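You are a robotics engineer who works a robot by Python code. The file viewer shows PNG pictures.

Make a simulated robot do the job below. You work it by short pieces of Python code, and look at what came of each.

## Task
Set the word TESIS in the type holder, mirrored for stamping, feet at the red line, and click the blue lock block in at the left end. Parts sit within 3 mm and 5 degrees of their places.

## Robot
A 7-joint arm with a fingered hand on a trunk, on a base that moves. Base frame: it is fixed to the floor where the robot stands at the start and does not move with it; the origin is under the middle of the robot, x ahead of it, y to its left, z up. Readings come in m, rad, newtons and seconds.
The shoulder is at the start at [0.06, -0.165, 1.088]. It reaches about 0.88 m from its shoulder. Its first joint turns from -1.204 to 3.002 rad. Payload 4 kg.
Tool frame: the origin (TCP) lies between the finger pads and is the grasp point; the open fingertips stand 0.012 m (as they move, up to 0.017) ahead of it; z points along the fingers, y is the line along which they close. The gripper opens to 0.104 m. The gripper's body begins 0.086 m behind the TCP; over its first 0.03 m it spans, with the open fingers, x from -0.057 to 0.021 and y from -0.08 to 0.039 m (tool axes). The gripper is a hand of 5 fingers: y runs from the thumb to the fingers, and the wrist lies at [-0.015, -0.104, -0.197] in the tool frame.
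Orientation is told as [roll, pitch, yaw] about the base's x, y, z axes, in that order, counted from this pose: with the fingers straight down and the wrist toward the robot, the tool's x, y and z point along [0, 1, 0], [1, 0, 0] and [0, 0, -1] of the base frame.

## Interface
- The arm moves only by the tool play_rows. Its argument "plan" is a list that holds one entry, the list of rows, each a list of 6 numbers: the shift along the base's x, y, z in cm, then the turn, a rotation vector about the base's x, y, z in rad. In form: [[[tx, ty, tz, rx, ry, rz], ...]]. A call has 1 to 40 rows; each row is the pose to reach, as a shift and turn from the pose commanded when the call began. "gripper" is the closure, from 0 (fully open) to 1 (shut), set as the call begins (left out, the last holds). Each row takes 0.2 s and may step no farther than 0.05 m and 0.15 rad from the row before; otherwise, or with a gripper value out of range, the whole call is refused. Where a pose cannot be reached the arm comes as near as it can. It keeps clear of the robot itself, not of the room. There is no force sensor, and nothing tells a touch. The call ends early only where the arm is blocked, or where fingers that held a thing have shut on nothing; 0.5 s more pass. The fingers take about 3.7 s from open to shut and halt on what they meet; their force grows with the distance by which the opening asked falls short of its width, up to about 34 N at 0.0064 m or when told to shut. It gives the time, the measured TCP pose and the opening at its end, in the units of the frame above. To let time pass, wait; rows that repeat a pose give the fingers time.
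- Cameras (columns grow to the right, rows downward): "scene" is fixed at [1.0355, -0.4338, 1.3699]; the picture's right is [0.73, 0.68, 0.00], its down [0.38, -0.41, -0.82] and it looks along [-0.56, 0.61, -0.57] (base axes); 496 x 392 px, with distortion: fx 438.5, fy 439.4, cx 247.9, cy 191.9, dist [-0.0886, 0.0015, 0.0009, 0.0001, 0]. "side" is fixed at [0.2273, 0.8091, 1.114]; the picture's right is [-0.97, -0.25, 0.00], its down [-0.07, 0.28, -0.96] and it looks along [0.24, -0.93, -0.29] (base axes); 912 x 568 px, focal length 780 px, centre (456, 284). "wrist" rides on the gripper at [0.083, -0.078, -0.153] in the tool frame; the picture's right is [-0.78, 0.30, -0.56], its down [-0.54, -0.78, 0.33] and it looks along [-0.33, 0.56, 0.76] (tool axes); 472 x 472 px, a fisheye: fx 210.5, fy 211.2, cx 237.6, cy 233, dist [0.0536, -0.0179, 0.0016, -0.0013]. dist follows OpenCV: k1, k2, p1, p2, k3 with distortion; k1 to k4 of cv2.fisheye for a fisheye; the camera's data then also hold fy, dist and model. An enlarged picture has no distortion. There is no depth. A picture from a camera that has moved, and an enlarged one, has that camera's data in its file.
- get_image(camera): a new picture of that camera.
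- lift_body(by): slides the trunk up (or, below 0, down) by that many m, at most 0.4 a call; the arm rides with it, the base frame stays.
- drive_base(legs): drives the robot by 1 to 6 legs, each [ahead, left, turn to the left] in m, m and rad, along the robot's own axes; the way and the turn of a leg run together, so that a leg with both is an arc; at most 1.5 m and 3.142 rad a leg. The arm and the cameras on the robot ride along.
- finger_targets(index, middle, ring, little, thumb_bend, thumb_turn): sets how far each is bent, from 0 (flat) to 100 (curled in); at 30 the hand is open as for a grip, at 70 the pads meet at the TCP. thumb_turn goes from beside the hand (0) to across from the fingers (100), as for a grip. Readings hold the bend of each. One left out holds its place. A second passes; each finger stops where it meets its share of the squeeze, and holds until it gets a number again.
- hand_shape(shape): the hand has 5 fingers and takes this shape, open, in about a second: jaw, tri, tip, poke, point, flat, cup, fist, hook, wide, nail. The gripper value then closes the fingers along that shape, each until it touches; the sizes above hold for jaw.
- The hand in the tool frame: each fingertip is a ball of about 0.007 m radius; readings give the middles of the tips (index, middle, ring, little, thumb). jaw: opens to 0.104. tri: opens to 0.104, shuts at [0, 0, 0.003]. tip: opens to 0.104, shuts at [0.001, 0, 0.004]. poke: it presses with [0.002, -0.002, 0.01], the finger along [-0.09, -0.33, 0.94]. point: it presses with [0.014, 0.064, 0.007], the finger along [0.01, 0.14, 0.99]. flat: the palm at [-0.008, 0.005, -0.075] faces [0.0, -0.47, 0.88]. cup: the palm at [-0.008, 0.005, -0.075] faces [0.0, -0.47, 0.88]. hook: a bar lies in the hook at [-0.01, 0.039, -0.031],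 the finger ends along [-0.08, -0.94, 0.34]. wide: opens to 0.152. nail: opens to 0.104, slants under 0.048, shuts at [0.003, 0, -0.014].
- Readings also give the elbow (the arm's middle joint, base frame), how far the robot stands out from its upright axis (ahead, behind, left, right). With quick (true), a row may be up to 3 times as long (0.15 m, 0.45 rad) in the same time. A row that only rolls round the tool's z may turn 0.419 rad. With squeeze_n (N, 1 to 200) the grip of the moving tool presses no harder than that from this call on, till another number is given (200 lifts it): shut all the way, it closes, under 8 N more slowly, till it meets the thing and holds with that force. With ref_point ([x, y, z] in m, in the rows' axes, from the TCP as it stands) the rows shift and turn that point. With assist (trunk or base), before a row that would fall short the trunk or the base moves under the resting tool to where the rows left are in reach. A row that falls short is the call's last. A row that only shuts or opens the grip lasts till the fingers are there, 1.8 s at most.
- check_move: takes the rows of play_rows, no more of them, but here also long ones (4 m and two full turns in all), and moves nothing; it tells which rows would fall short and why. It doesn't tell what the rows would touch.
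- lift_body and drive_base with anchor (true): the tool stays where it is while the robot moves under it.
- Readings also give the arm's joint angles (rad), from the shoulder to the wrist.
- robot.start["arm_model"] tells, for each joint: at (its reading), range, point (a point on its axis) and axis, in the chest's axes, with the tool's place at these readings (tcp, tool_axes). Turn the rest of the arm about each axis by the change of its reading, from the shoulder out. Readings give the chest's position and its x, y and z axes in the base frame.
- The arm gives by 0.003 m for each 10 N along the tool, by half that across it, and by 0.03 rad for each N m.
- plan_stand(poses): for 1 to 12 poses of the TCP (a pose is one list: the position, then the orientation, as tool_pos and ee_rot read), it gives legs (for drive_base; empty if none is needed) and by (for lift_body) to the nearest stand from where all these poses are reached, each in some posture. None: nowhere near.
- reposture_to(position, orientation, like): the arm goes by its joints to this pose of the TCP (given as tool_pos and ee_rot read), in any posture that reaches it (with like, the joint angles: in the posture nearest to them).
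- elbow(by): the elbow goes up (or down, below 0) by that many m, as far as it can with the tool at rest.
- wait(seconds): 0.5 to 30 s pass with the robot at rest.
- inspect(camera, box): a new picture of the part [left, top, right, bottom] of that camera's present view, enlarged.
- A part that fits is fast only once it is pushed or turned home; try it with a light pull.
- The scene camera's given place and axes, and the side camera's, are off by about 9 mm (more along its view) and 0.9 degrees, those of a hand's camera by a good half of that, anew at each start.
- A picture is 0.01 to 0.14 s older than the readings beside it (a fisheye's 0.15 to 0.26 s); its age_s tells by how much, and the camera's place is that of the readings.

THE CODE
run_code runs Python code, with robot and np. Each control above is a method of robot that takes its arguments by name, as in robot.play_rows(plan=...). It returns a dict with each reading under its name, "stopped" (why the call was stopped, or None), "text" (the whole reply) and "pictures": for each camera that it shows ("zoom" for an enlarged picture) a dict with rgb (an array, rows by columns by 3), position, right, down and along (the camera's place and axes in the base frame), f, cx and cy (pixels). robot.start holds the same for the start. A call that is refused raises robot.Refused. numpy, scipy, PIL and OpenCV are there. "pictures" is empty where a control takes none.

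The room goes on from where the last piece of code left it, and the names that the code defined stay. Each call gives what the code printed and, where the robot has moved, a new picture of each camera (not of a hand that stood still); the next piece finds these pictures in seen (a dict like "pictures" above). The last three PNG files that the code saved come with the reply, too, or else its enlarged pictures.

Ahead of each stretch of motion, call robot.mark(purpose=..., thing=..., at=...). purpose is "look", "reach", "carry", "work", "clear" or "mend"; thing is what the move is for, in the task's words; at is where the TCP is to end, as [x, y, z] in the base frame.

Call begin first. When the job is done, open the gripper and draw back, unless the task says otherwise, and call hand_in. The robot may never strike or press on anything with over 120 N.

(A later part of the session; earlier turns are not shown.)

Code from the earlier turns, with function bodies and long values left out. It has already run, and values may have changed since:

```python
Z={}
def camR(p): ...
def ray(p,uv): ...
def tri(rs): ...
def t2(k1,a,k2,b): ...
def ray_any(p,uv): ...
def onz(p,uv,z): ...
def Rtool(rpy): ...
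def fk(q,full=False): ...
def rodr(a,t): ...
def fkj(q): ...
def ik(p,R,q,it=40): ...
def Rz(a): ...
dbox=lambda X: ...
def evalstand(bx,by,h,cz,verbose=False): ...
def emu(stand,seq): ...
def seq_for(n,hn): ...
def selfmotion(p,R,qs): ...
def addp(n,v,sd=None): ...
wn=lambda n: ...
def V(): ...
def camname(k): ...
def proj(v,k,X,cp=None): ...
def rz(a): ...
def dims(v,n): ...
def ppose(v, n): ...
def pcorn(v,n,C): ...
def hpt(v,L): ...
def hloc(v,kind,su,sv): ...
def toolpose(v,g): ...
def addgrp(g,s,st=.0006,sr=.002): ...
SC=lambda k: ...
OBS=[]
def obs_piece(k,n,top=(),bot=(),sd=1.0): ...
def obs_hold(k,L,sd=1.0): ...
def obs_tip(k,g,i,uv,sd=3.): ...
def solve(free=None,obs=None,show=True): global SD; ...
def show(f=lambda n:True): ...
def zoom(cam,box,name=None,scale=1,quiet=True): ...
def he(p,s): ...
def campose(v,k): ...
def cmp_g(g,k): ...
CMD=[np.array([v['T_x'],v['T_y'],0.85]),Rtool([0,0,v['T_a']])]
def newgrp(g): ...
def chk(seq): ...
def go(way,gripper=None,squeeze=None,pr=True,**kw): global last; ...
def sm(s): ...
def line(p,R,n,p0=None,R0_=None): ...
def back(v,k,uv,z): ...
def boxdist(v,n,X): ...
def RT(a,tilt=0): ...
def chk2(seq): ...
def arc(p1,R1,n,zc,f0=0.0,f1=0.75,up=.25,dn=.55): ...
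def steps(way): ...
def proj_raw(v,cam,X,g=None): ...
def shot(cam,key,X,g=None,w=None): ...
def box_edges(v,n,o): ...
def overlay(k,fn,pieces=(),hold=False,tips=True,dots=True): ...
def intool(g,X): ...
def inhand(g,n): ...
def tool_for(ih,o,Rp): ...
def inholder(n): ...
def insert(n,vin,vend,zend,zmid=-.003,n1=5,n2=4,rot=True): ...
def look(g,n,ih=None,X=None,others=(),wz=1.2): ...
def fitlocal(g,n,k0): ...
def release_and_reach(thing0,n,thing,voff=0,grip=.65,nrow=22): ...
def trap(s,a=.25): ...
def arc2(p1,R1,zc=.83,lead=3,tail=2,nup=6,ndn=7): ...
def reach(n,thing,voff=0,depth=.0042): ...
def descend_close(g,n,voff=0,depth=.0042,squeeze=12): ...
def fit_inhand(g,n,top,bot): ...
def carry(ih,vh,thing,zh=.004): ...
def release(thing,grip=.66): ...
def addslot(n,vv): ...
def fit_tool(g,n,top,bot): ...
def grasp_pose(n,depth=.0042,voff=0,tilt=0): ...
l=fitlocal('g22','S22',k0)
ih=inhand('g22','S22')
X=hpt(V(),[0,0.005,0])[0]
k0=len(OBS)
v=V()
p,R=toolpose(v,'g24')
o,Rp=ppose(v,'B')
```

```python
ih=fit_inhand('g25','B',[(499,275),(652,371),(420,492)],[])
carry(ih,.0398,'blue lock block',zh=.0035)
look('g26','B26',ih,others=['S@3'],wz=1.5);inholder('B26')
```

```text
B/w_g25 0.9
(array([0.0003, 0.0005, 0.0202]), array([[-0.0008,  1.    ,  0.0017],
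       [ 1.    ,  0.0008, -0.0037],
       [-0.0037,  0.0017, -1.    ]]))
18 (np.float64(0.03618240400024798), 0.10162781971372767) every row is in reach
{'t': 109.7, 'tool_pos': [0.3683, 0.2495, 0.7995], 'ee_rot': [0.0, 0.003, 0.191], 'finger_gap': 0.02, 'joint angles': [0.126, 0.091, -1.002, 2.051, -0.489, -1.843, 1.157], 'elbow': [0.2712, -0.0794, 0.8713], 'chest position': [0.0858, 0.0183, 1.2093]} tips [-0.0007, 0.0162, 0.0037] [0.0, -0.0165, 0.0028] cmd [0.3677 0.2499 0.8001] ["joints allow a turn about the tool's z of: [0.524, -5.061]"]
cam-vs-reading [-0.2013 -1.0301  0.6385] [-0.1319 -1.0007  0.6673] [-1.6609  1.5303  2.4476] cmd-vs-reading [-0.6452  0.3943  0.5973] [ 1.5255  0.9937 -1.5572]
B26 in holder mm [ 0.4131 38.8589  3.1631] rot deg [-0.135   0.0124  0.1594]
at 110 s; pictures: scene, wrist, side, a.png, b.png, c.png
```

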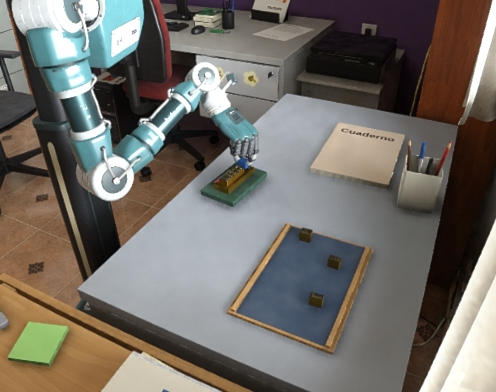

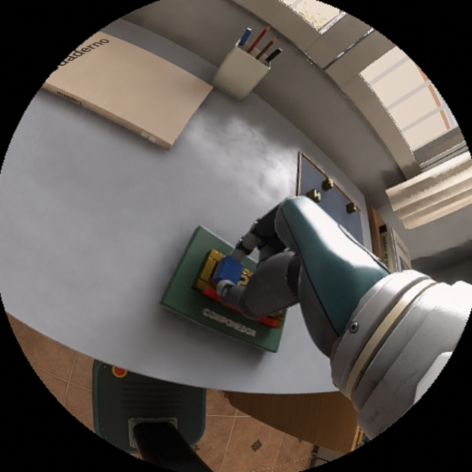

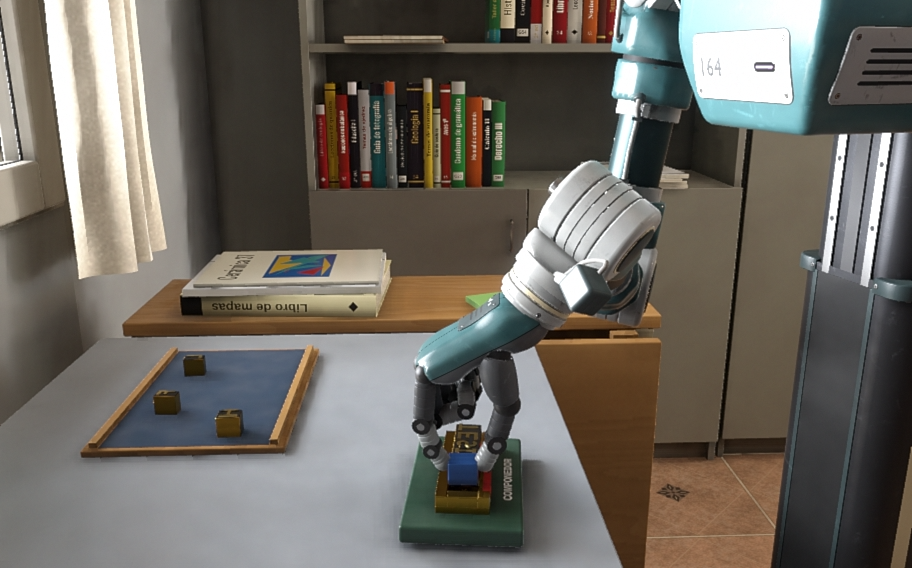

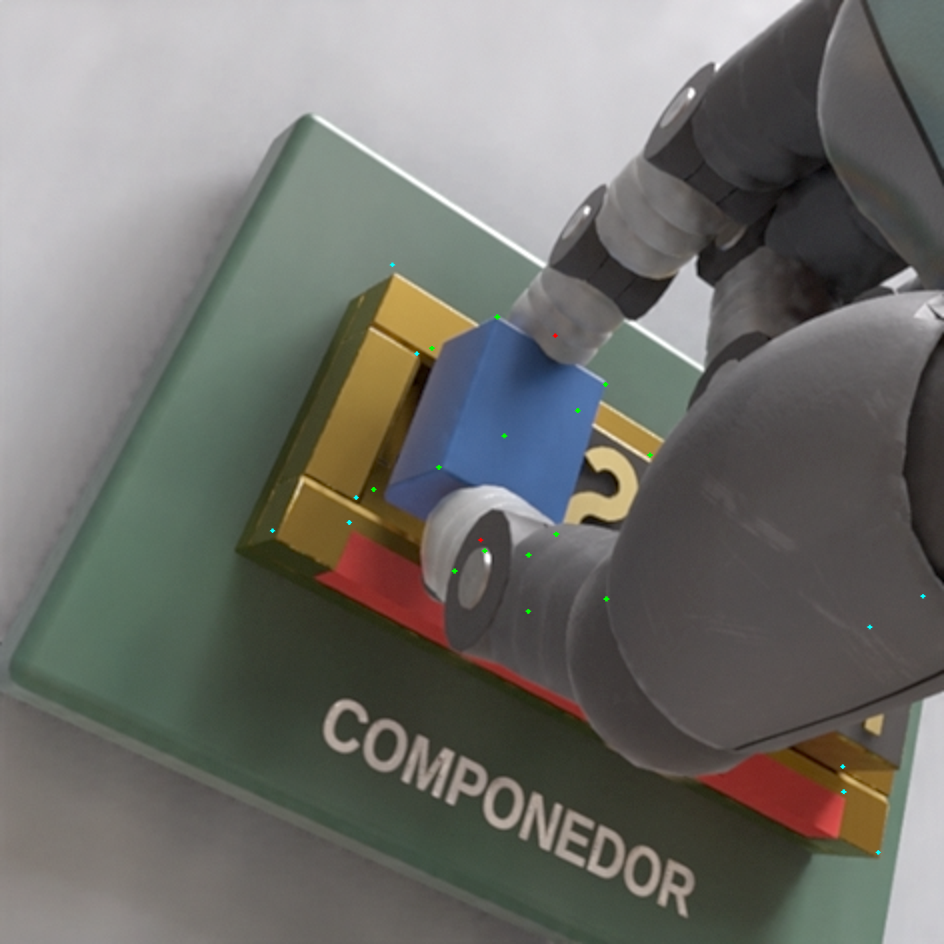

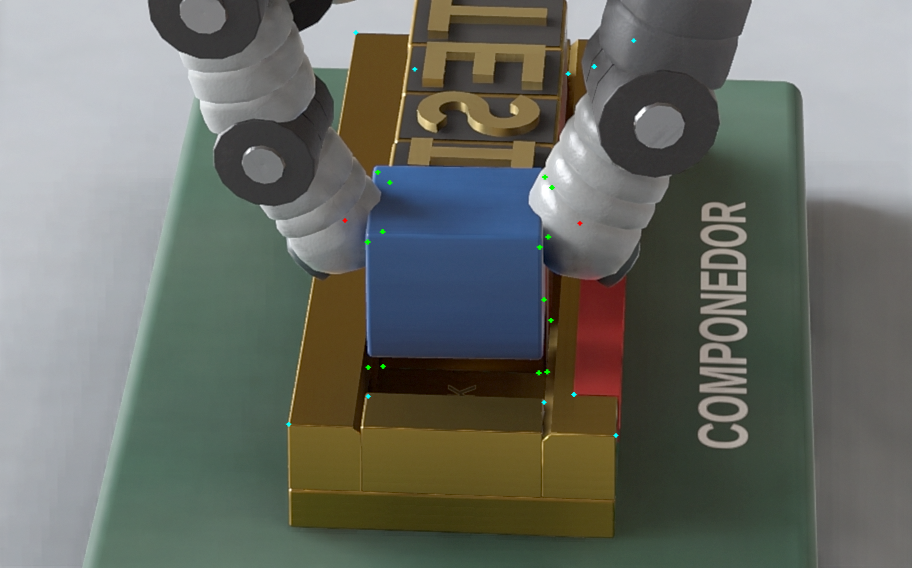

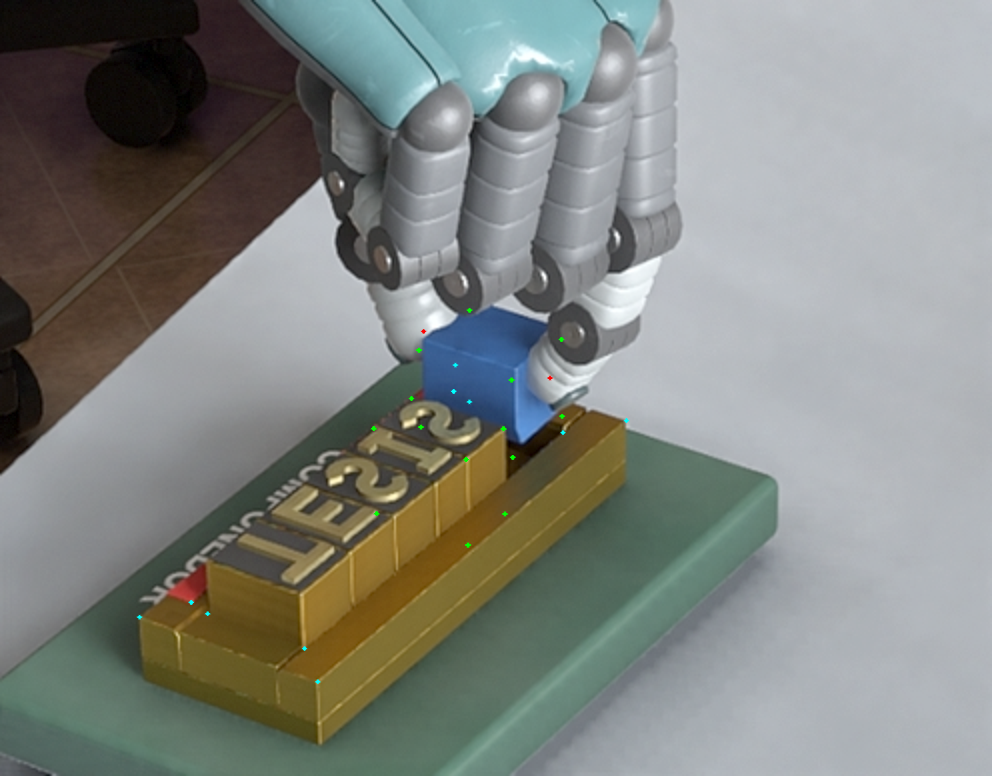

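```python
# wedge size from the tray pictures
addp('wd_v',.002,.002);addp('wd_h',.004,.003)
def wedge(v,n,L):
    d=dims(v,n);C=[[su,sv*(1-(2*v['wd_v']/d[1] if low else 0)),0 if low else v['wd_h']/d[2]] for su,sv,low in L]
    return pcorn(v,n,np.array(C))
def obs_wedge(k,n,L,uv,sd=1.2): OBS.append((n+'w',k,lambda v:wedge(v,n,L),np.array(uv,float)/SC(k),sd))
k0=len(OBS)
obs_wedge('sc_t3','B',[(1,-1,1),(1,1,1),(1,-1,0),(1,1,0)],[(445,430),(543,428),(434,411),(555,409)],.8)
obs_wedge('sd_g24','B',[(-1,1,1),(-1,-1,1)],[(436,349),(518,333)])
obs_wedge('w_g24','B',[(-1,1,1),(-1,1,0)],[(375,513),(376,497)],1.)
solve(free=lambda s:s.startswith('wd_'),obs=OBS[k0:]);show(lambda s:s.startswith('wd_'))
k0=len(OBS)
obs_hold('w_g26',[('o',1,1,(394,272)),('et',1,1,(418,356)),('ri',0,1,(352,532)),('ro',0,1,(334,571)),('o',-1,1,(275,540)),('ro',0,-1,(837,840)),('ri',0,-1,(844,798)),('o',-1,-1,(878,859))],1.)
obs_piece('w_g26','B26',[(497,319),(605,385),(441,470)],[],.8)
obs_wedge('w_g26','B26',[(-1,1,1),(-1,1,0),(1,1,0)],[(385,498),(387,486),(444,343)],1.)
obs_piece('sd_g26','B26',[(374,167),(542,169),(366,236)],[],1.2)
obs_wedge('sd_g26','B26',[(1,1,1),(-1,1,1)],[(369,357),(541,360)])
obs_piece('sc_g26','B26',[(422,339),(515,370)],[],.8)
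l=fitlocal('g26','B26',k0);ih=inhand('g26','B26');print(ih)
overlay('w_g26','a.png',['B26'],True);overlay('sd_g26','b.png',['B26'],True)
```

```text
Bw/sc_t3 0.4; Bw/sd_g24 0.3; Bw/w_g24 1.1
wd_v 1.88±0.11; wd_h 4.14±0.23
hold/w_g26 0.6; B26/w_g26 0.4; B26w/w_g26 0.5; B26/sd_g26 0.7; B26w/sd_g26 1.1; B26/sc_g26 0.7
B26 in holder mm [ 0.3545 40.3135  4.8754] rot deg [0.1801 0.7113 0.7265]
(array([ 0.0008, -0.0003,  0.0189]), array([[ 0.0089,  1.    , -0.0042],
       [ 0.9999, -0.0089,  0.0084],
       [ 0.0084, -0.0043, -1.    ]]))
at 110 s; pictures: a.png, b.png
```

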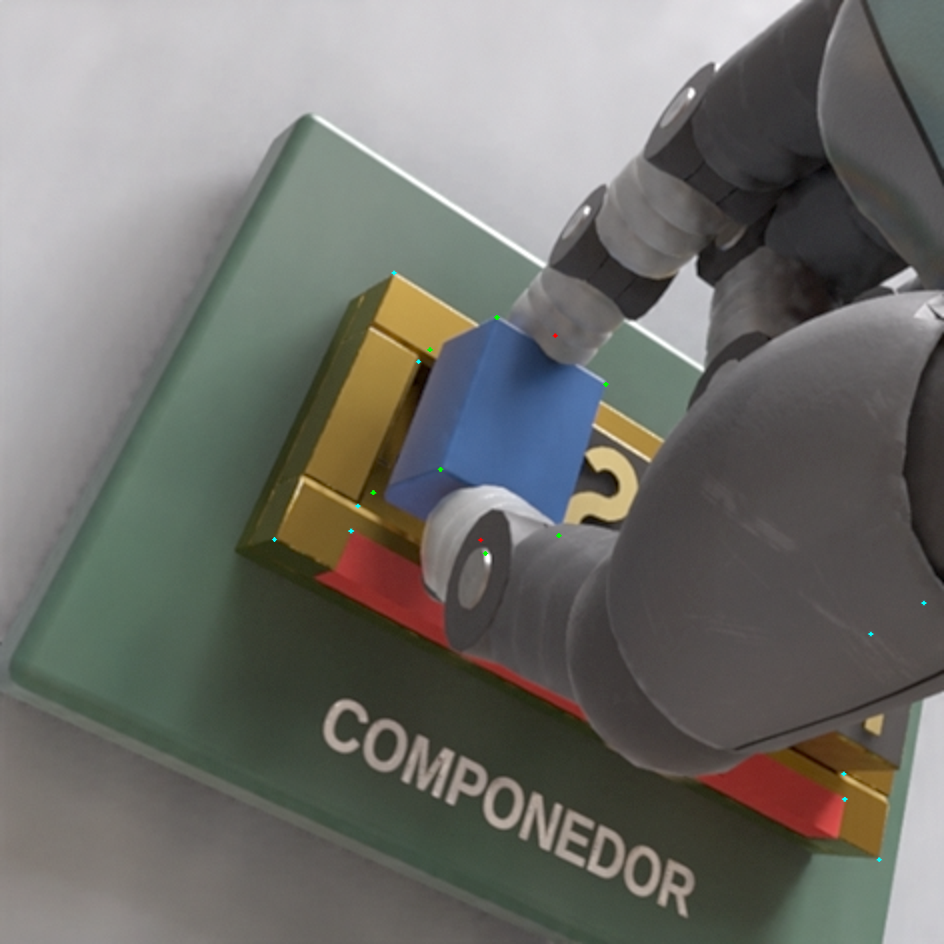

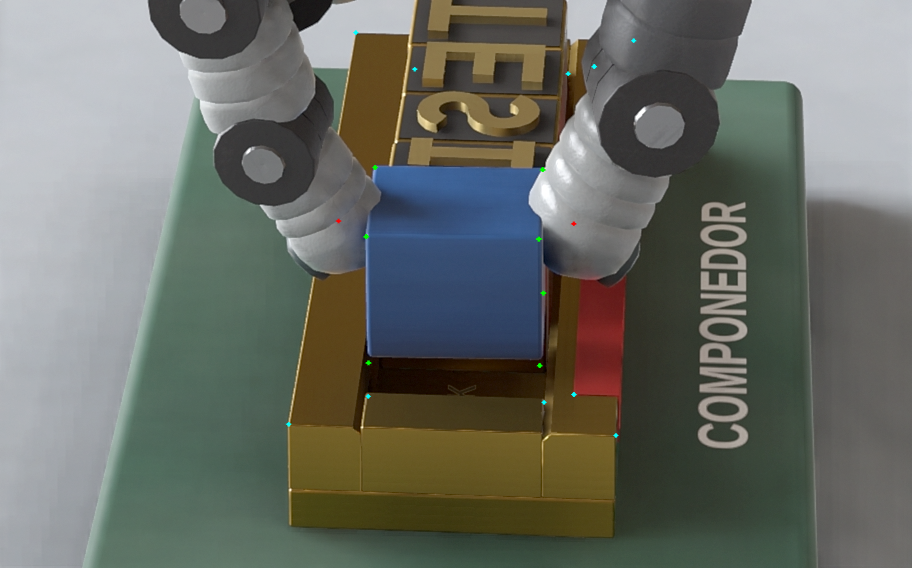

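```python
r=go(insert('B26',.0380,.0381,-.0083,zmid=-.003,n1=4,n2=4))
look('g27','B27',ih,others=['S@3']);inholder('B27')
```

```text
{'t': 111.5, 'tool_pos': [0.3668, 0.2471, 0.7879], 'ee_rot': [0.001, -0.011, 0.179], 'finger_gap': 0.02, 'joint angles': [0.106, 0.103, -1.011, 2.028, -0.511, -1.81, 1.19], 'elbow': [0.2676, -0.0873, 0.8718], 'chest position': [0.0859, 0.0183, 1.2094]} tips [-0.0007, 0.0162, 0.0037] [0.0012, -0.0172, 0.0032] cmd [0.3675 0.2477 0.7869] ["joints allow a turn about the tool's z of: [0.524, -5.236]"]
cam-vs-reading [ 0.1349  1.2551 -0.9346] [ 0.3268  1.0329 -0.7183] [ 1.6487  1.1277 -0.3037] cmd-vs-reading [ 0.6693  0.5778 -0.9874] [-2.75    1.7981 -2.2473]
B27 in holder mm [-1.791  38.1968 -7.7181] rot deg [ 0.348 -0.129 -0.052]
at 112 s; pictures: scene, wrist, side, a.png, b.png, c.png
```

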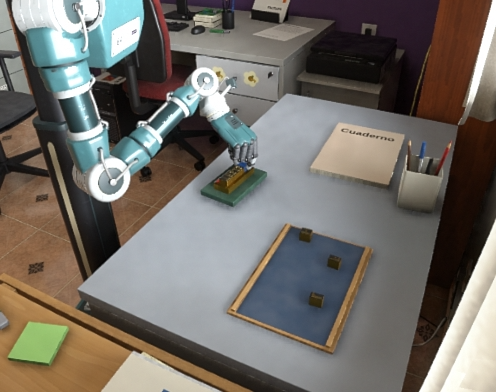

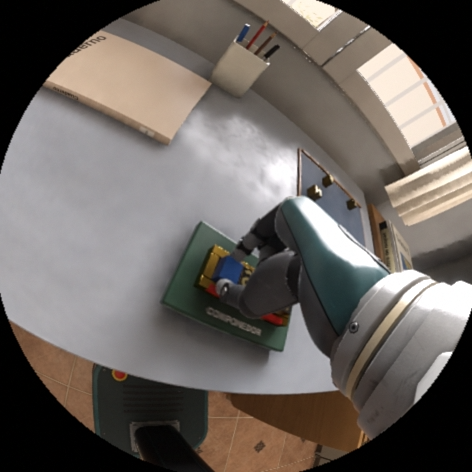

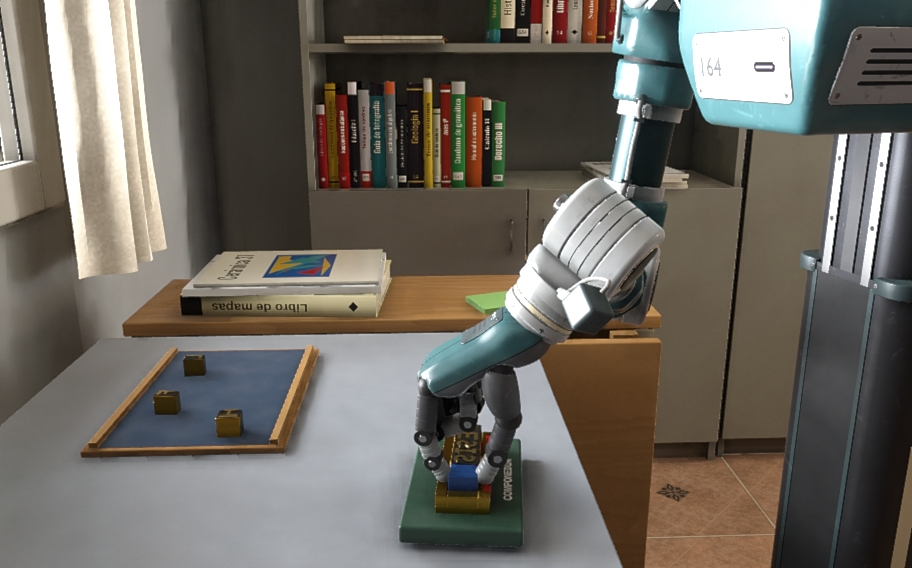

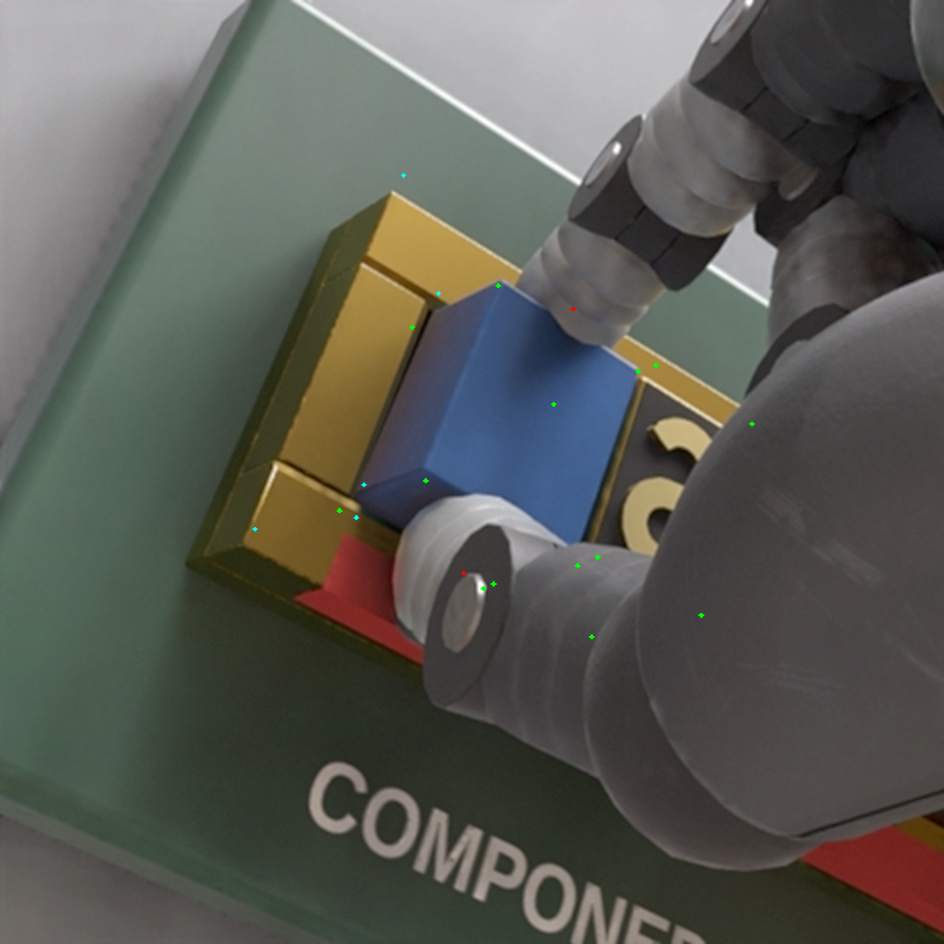

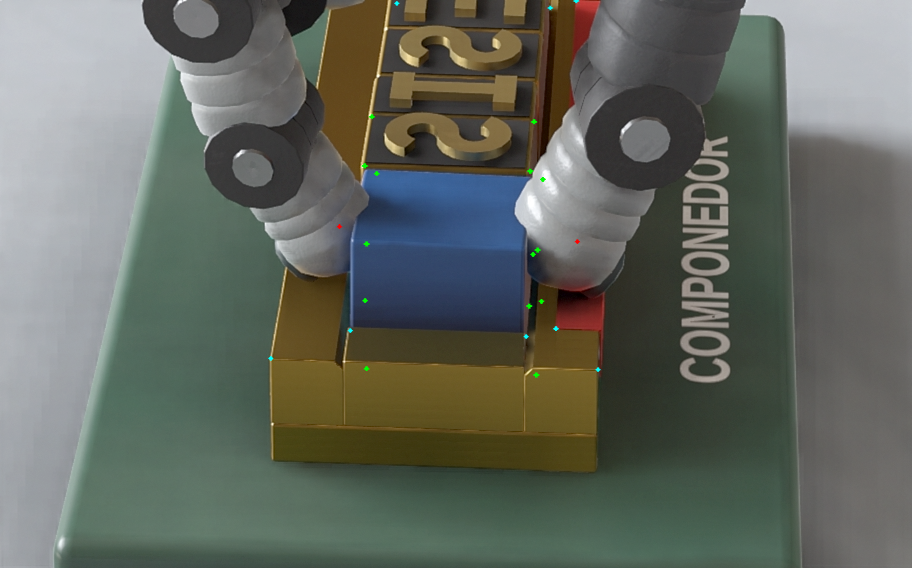

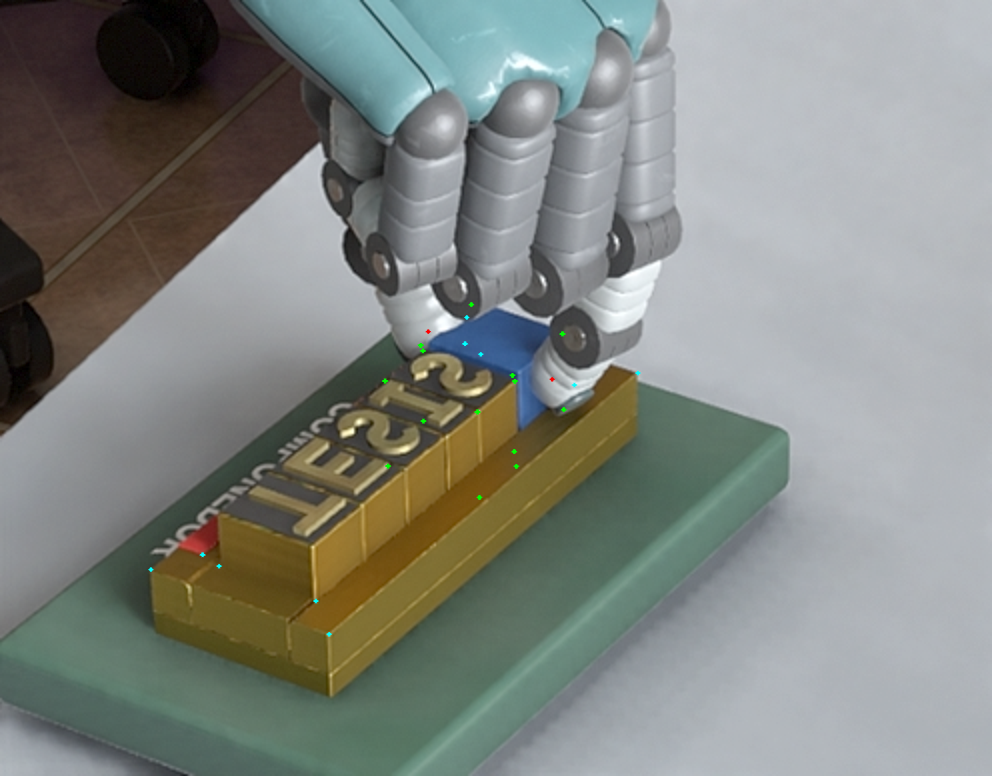

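```python
k0=len(OBS)
obs_hold('w_g27',[('o',1,1,(393,191)),('et',1,1,(427,301)),('ri',0,1,(345,534)),('ro',0,1,(321,586)),('o',-1,1,(242,546))],1.)
obs_piece('w_g27','B27',[(499,280),(637,368),(425,477)],[],.8)
obs_piece('sd_g27','B27',[(363,170),(351,243),(525,247)],[],1.2)
obs_piece('sc_g27','B27',[(519,372)],[],.8)
l=fitlocal('g27','B27',k0)
robot.mark(purpose='work',thing='blue lock block',at=list(CMD[0]+[0,0,.006]))
r=go([(CMD[0].copy(),CMD[1])]*3+line(CMD[0]+[0,0,.016],CMD[1],4),gripper=.71)
def freepiece(n,l):
    v=V();o=hpt(v,l)[0]
    for s,x,sd in zip(('x','y','z','a','rx','ry'),(*o,v['h_a'],0,0),(.003,.003,.003,.03,.03,.03)):addp(n+'_'+s,x,sd)
freepiece('B28',[0,l[1],-.0098])
look('g28','B28',others=['S@3'])
```

```text
hold/w_g27 1.0; B27/w_g27 0.9; B27/sd_g27 1.2; B27/sc_g27 [0.8 1.5]
B27 in holder mm [ 0.0723 38.0411 -7.0975] rot deg [-0.5291  0.2983 -0.1985]
{'t': 114.2, 'tool_pos': [0.3672, 0.2487, 0.8024], 'ee_rot': [0.003, -0.012, 0.177], 'finger_gap': 0.0319, 'joint angles': [0.117, 0.089, -1.007, 2.059, -0.515, -1.85, 1.162], 'elbow': [0.2697, -0.0776, 0.87], 'chest position': [0.0857, 0.0183, 1.2093]} tips [-0.0001, 0.0215, 0.0036] [-0.0001, -0.0227, 0.003] cmd [0.3675 0.2477 0.8029] ["joints allow a turn about the tool's z of: [0.524, -5.236]"]
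cam-vs-reading [ 1.0812 -2.1536  0.132 ] [ 1.5886 -1.8252  0.2951] [-2.7905  3.7988  1.0316] cmd-vs-reading [ 0.2693 -1.0222  0.5126] [-4.8929  2.4333 -0.2693]
at 114 s; pictures: scene, wrist, side, a.png, b.png, c.png
```

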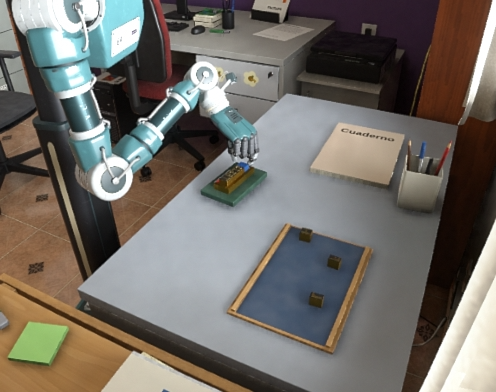

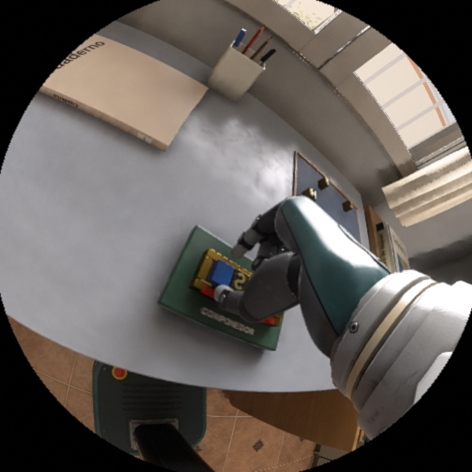

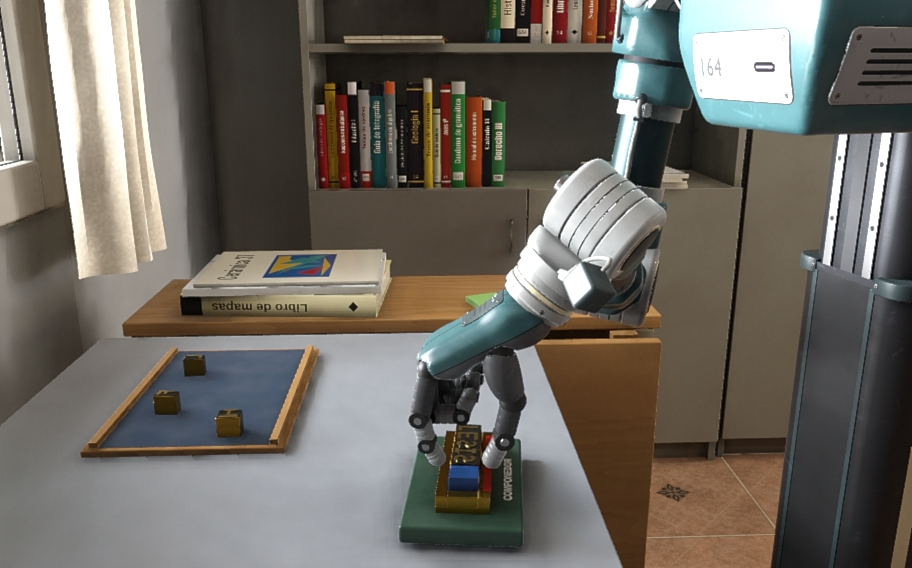

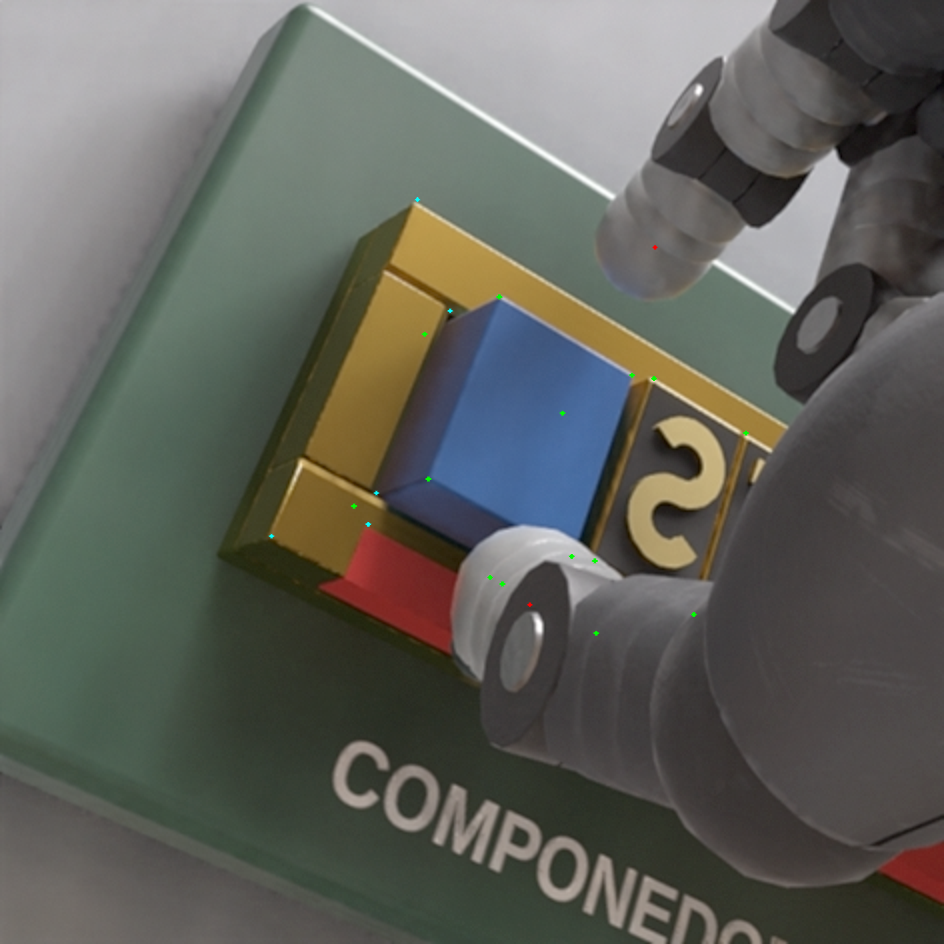

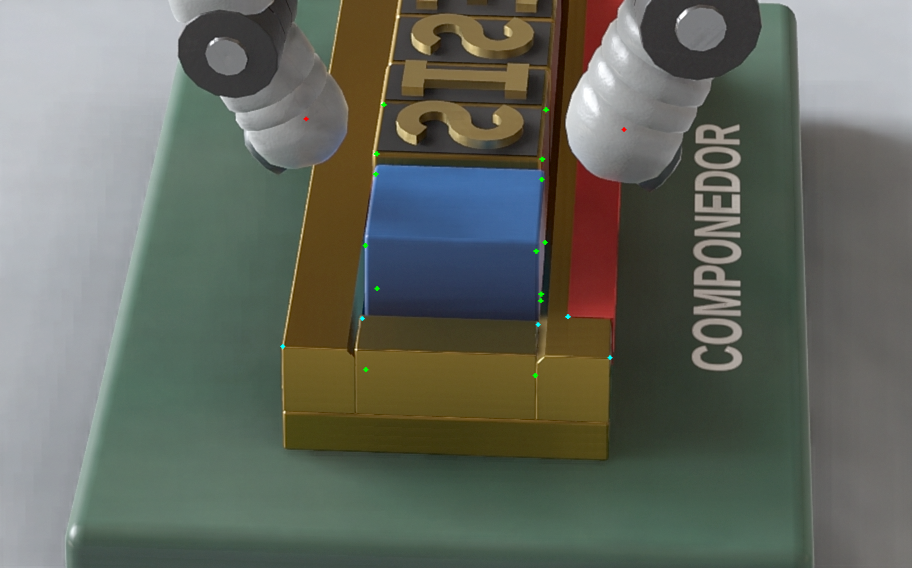

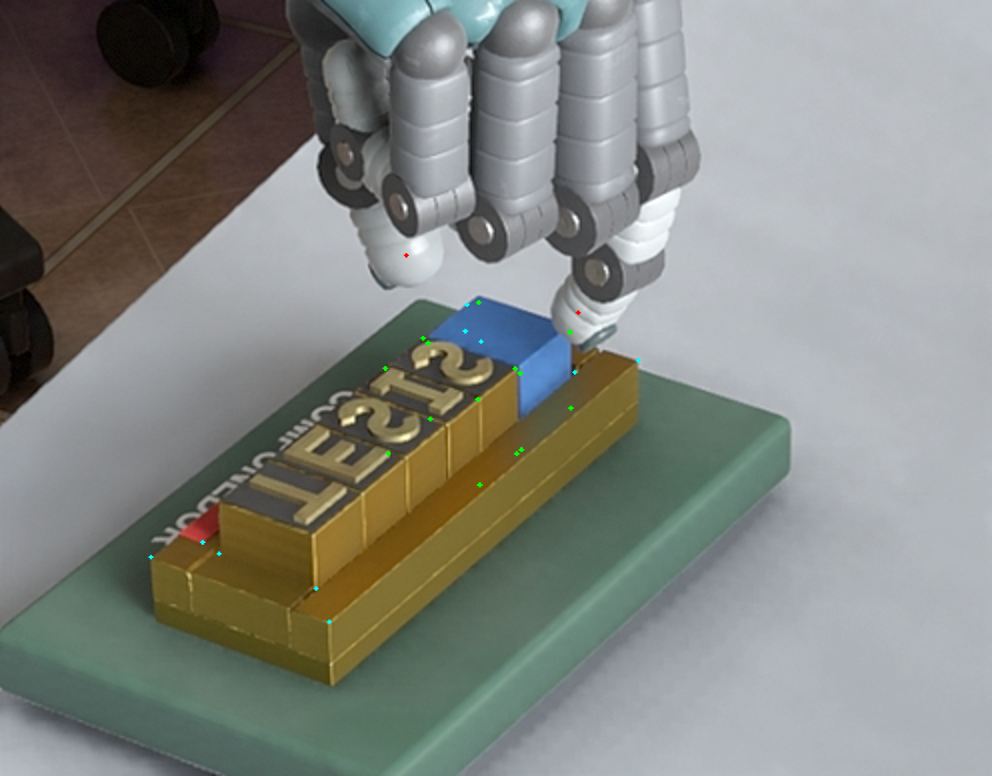

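```python
k0=len(OBS)
obs_hold('w_g28',[('o',1,1,(414,204)),('et',1,1,(446,310)),('ri',0,1,(366,528)),('ro',0,1,(344,578)),('o',-1,1,(269,540))],1.)
obs_piece('w_g28','B28',[(501,297),(633,377),(429,479)],[],.8)
obs_piece('sd_g28','B28',[(376,165),(544,171),(365,237),(539,242)],[],1.2)
obs_piece('sc_g28','B28',[(479,296),(521,368)],[],.8)
l=fitlocal('g28','B28',k0)
v=V();p,R=toolpose(v,'g28');top=hpt(v,[0,l[1]+.0003,v['hgtB']-v['s_D']])[0]
ptouch=top+[0,0,.0072]-R@np.array([0,-.0003,.0034])+(CMD[0]-p);print(ptouch,CMD[0])
robot.mark(purpose='work',thing='blue lock block',at=list(ptouch))
pa=np.array([ptouch[0],ptouch[1],CMD[0][2]])
way=line(pa,CMD[1],6)+line(ptouch-[0,0,.008],CMD[1],7,p0=pa)
r=go(way,gripper=1,squeeze=25)
freepiece('B29',[0,l[1],-.0098])
look('g29','B29',others=['S@3'])
```

```text
hold/w_g28 0.6; B28/w_g28 0.3; B28/sd_g28 1.0; B28/sc_g28 0.4
B28 in holder mm [-0.2133 38.3977 -8.2788] rot deg [ 0.1115  0.2233 -0.2427]
[0.3679 0.2489 0.7965] [0.3675 0.2477 0.8029]
{'t': 118.5, 'tool_pos': [0.3657, 0.2499, 0.7979], 'ee_rot': [0.01, -0.016, 0.178], 'finger_gap': 0.0001, 'joint angles': [0.12, 0.098, -1.014, 2.042, -0.508, -1.829, 1.189], 'elbow': [0.27, -0.0822, 0.8736], 'chest position': [0.0848, 0.0186, 1.2072]} tips [0.0018, 0.0022, 0.0037] [-0.0026, -0.0051, 0.0029] cmd [0.3679 0.2489 0.7885] ["joints allow a turn about the tool's z of: [0.524, -5.236]"]
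cam-vs-reading [ 1.5895 -0.4558 -1.3102] [ 1.7729 -0.768  -1.062 ] [1.9412 1.2819 0.1784] cmd-vs-reading [ 2.1619 -0.9906 -9.4233] [-12.4895   5.1329  -1.3646]
at 119 s; pictures: scene, wrist, side, a.png, b.png, c.png
```

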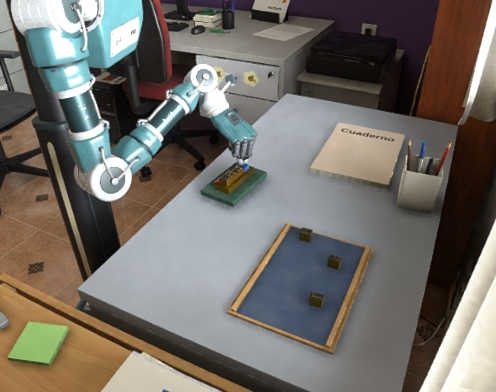

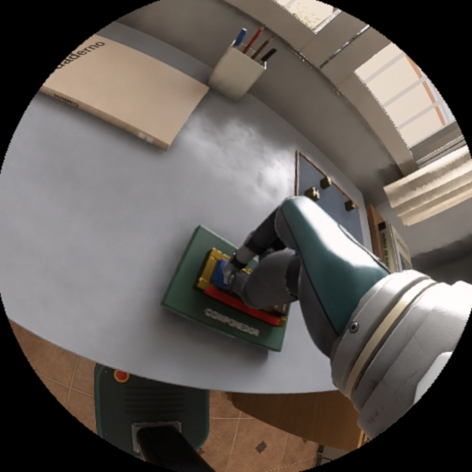

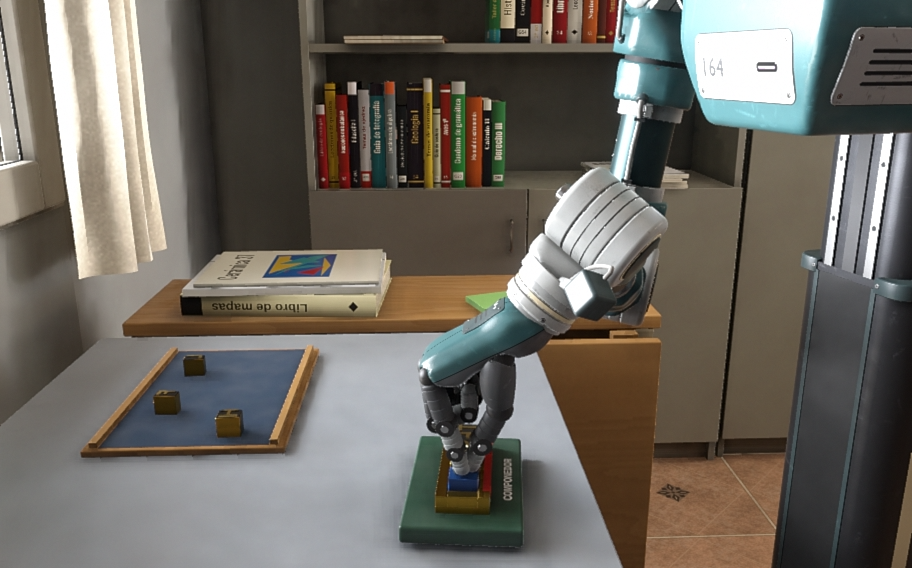

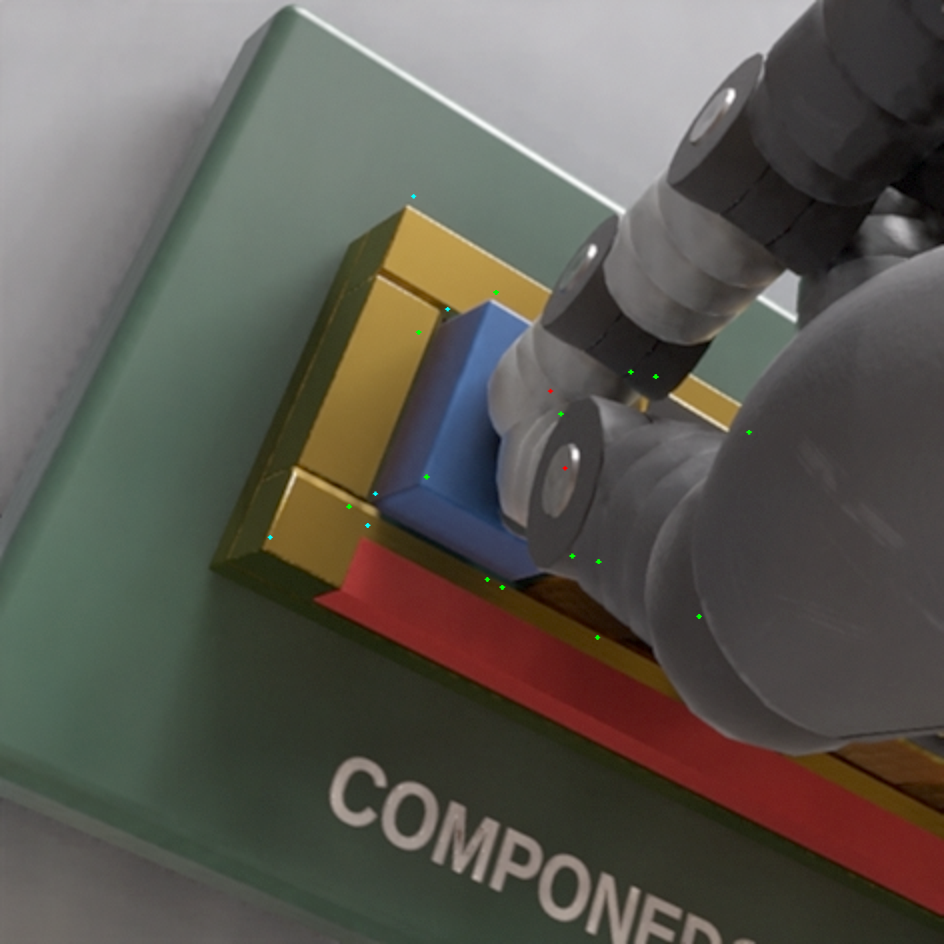

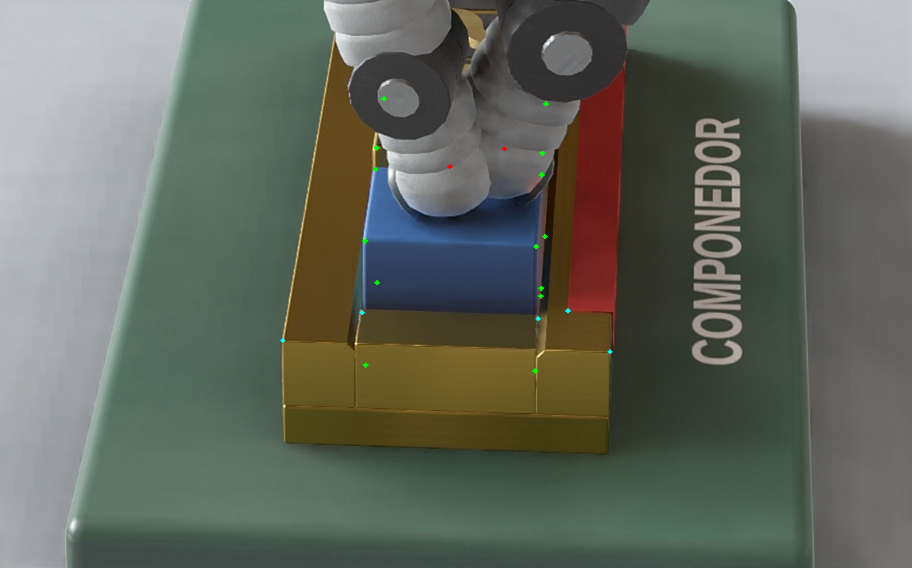

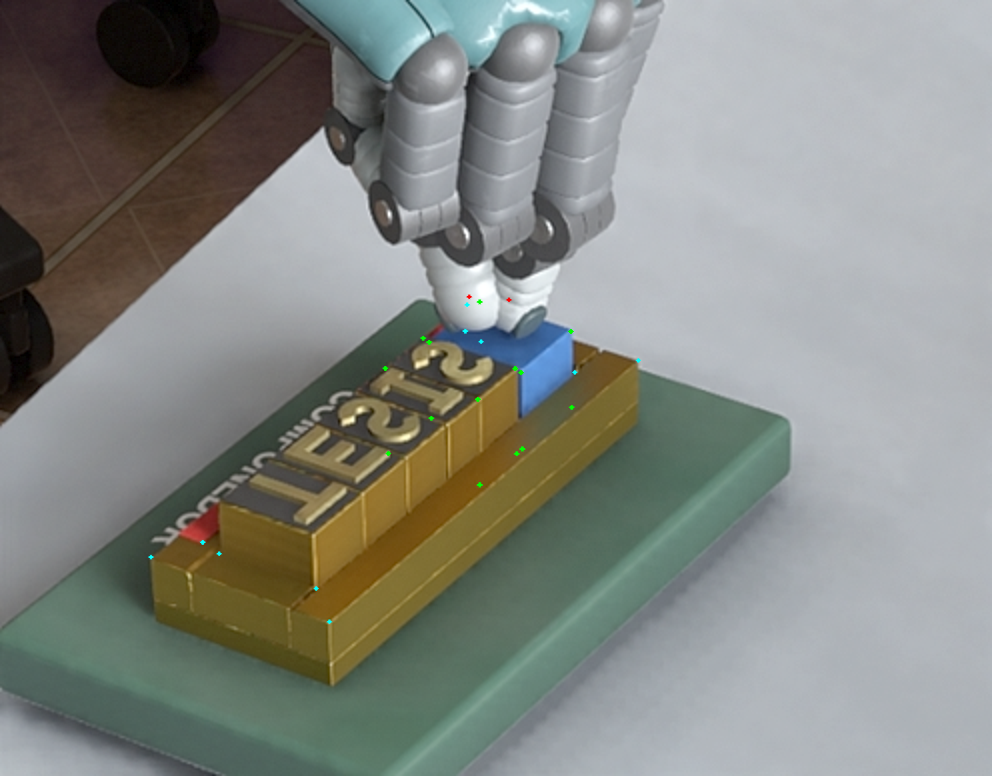

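```python
pt=np.array([.3676,.2482,.7868])
robot.mark(purpose='work',thing='blue lock block (light pull to check it)',at=list(pt))
r=go(line([pt[0],pt[1],.801],CMD[1],3))
r=go([(CMD[0].copy(),CMD[1])],gripper=.70)
assert r['finger_gap']>.028
def bshot(tag):
    Z['sd_'+tag]=zoom('side',[388,424,540,519]);Z['sd_'+tag]['grp']=None
    a=Z['sd_'+tag]['rgb'].astype(float);m=np.clip((a[...,2]-a[...,0])/25,0,1)[200:420,400:500]
    print(tag,'blue height px',m.sum(0).mean())
bshot('afterpress')
r=go(line(pt,CMD[1],5))
r=go([(CMD[0].copy(),CMD[1])],gripper=1,squeeze=4)
bshot('pinched');overlay('sd_afterpress','a.png',['B29']);overlay('sd_pinched','b.png',['B29'])
```

```text
{'t': 119.6, 'tool_pos': [0.3666, 0.2483, 0.8017], 'ee_rot': [0.001, -0.011, 0.177], 'finger_gap': 0.0001, 'joint angles': [0.124, 0.093, -1.012, 2.056, -0.508, -1.854, 1.169], 'elbow': [0.2724, -0.0806, 0.871], 'chest position': [0.0854, 0.02, 1.2082]} tips [0.0037, -0.0115, -0.0017] [-0.0062, 0.0061, -0.0021] cmd [0.3676 0.2482 0.801 ] ["joints allow a turn about the tool's z of: [0.524, -5.236]"]
{'t': 121.2, 'tool_pos': [0.3664, 0.2485, 0.8016], 'ee_rot': [0.001, -0.011, 0.177], 'finger_gap': 0.0323, 'joint angles': [0.124, 0.093, -1.012, 2.056, -0.508, -1.852, 1.169], 'elbow': [0.2715, -0.0791, 0.8696], 'chest position': [0.0854, 0.0199, 1.2083]} tips [0.0001, 0.0235, 0.0035] [0.0012, -0.024, 0.0028] cmd [0.3676 0.2482 0.801 ] ["joints allow a turn about the tool's z of: [0.524, -5.236]"]
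afterpress blue height px 138.92199999999997
{'t': 122.6, 'tool_pos': [0.366, 0.2487, 0.787], 'ee_rot': [0.001, -0.011, 0.177], 'finger_gap': 0.0339, 'joint angles': [0.106, 0.105, -1.012, 2.026, -0.511, -1.81, 1.194], 'elbow': [0.2679, -0.0855, 0.8707], 'chest position': [0.0854, 0.0199, 1.2083]} tips [0.0001, 0.0235, 0.0035] [0.0012, -0.024, 0.0028] cmd [0.3676 0.2482 0.7868] ["joints allow a turn about the tool's z of: [0.524, -5.236]"]
{'t': 124.2, 'tool_pos': [0.3687, 0.2488, 0.7876], 'ee_rot': [0.001, -0.012, 0.179], 'finger_gap': 0.0257, 'joint angles': [0.106, 0.105, -1.014, 2.028, -0.511, -1.808, 1.194], 'elbow': [0.2679, -0.0855, 0.8707], 'chest position': [0.0853, 0.02, 1.2083]} tips [-0.0001, 0.0211, 0.0037] [-0.0001, -0.0204, 0.0032] cmd [0.3676 0.2482 0.7868] ["joints allow a turn about the tool's z of: [0.524, -5.236]"]
pinched blue height px 139.1316
at 124 s; pictures: scene, wrist, side, a.png, b.png
```

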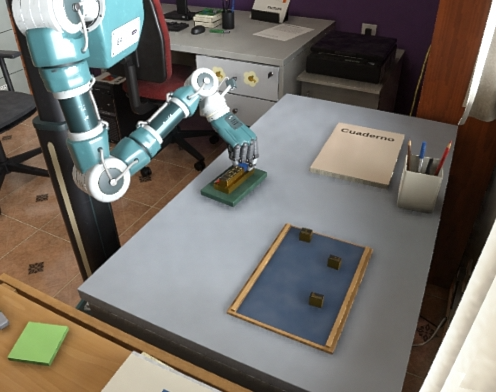

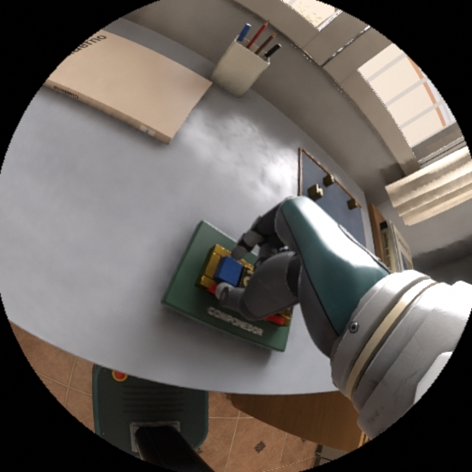

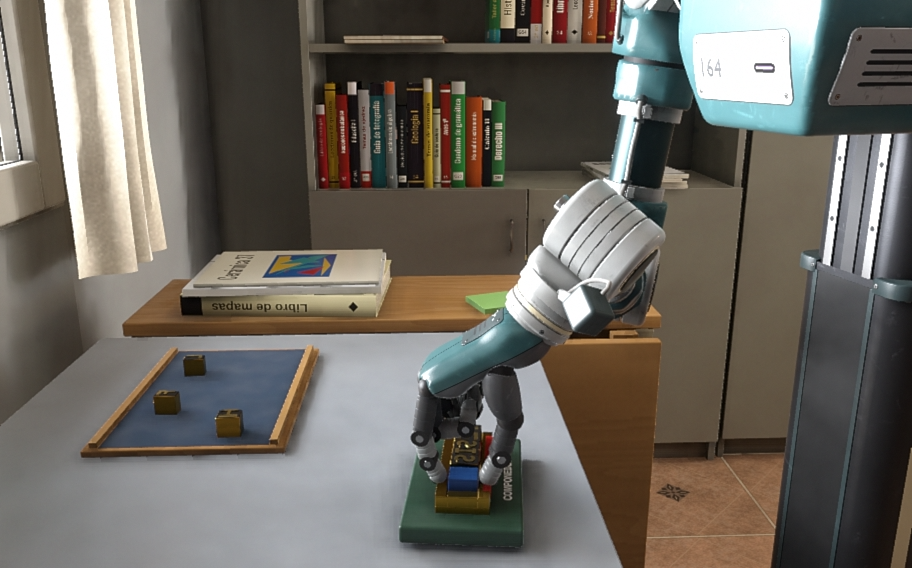

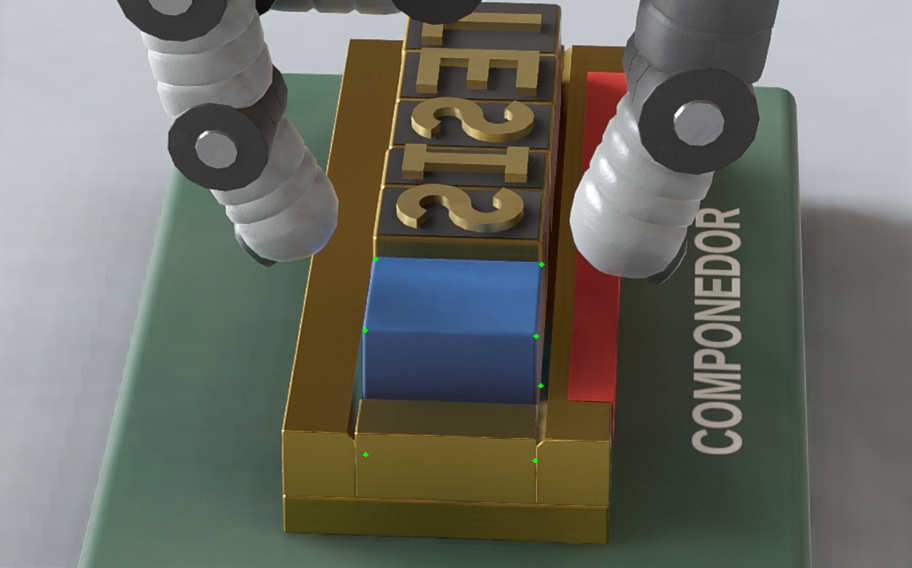

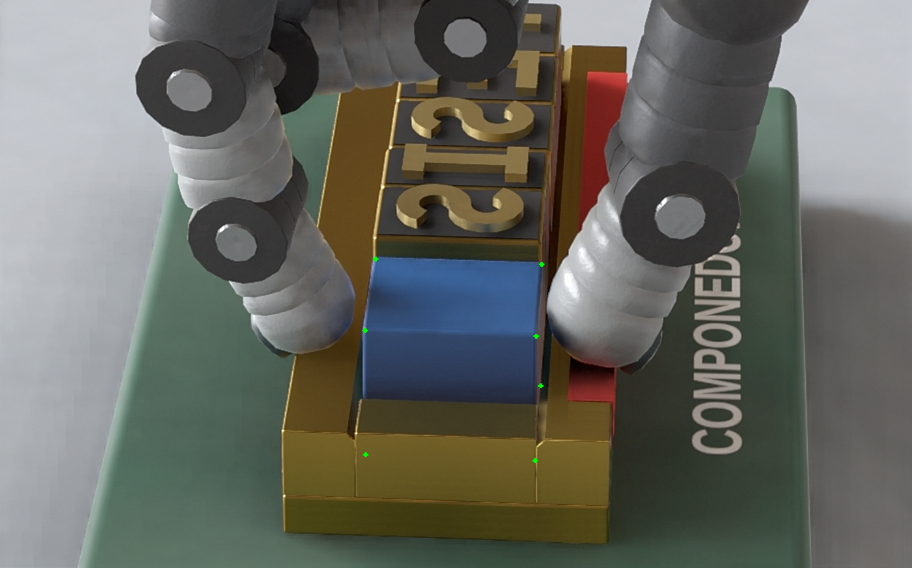

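```python
bshot('pinched2');overlay('sd_pinched2','a.png',['B29'])
```

```text
pinched2 blue height px 139.18519999999998
at 124 s; pictures: a.png
```

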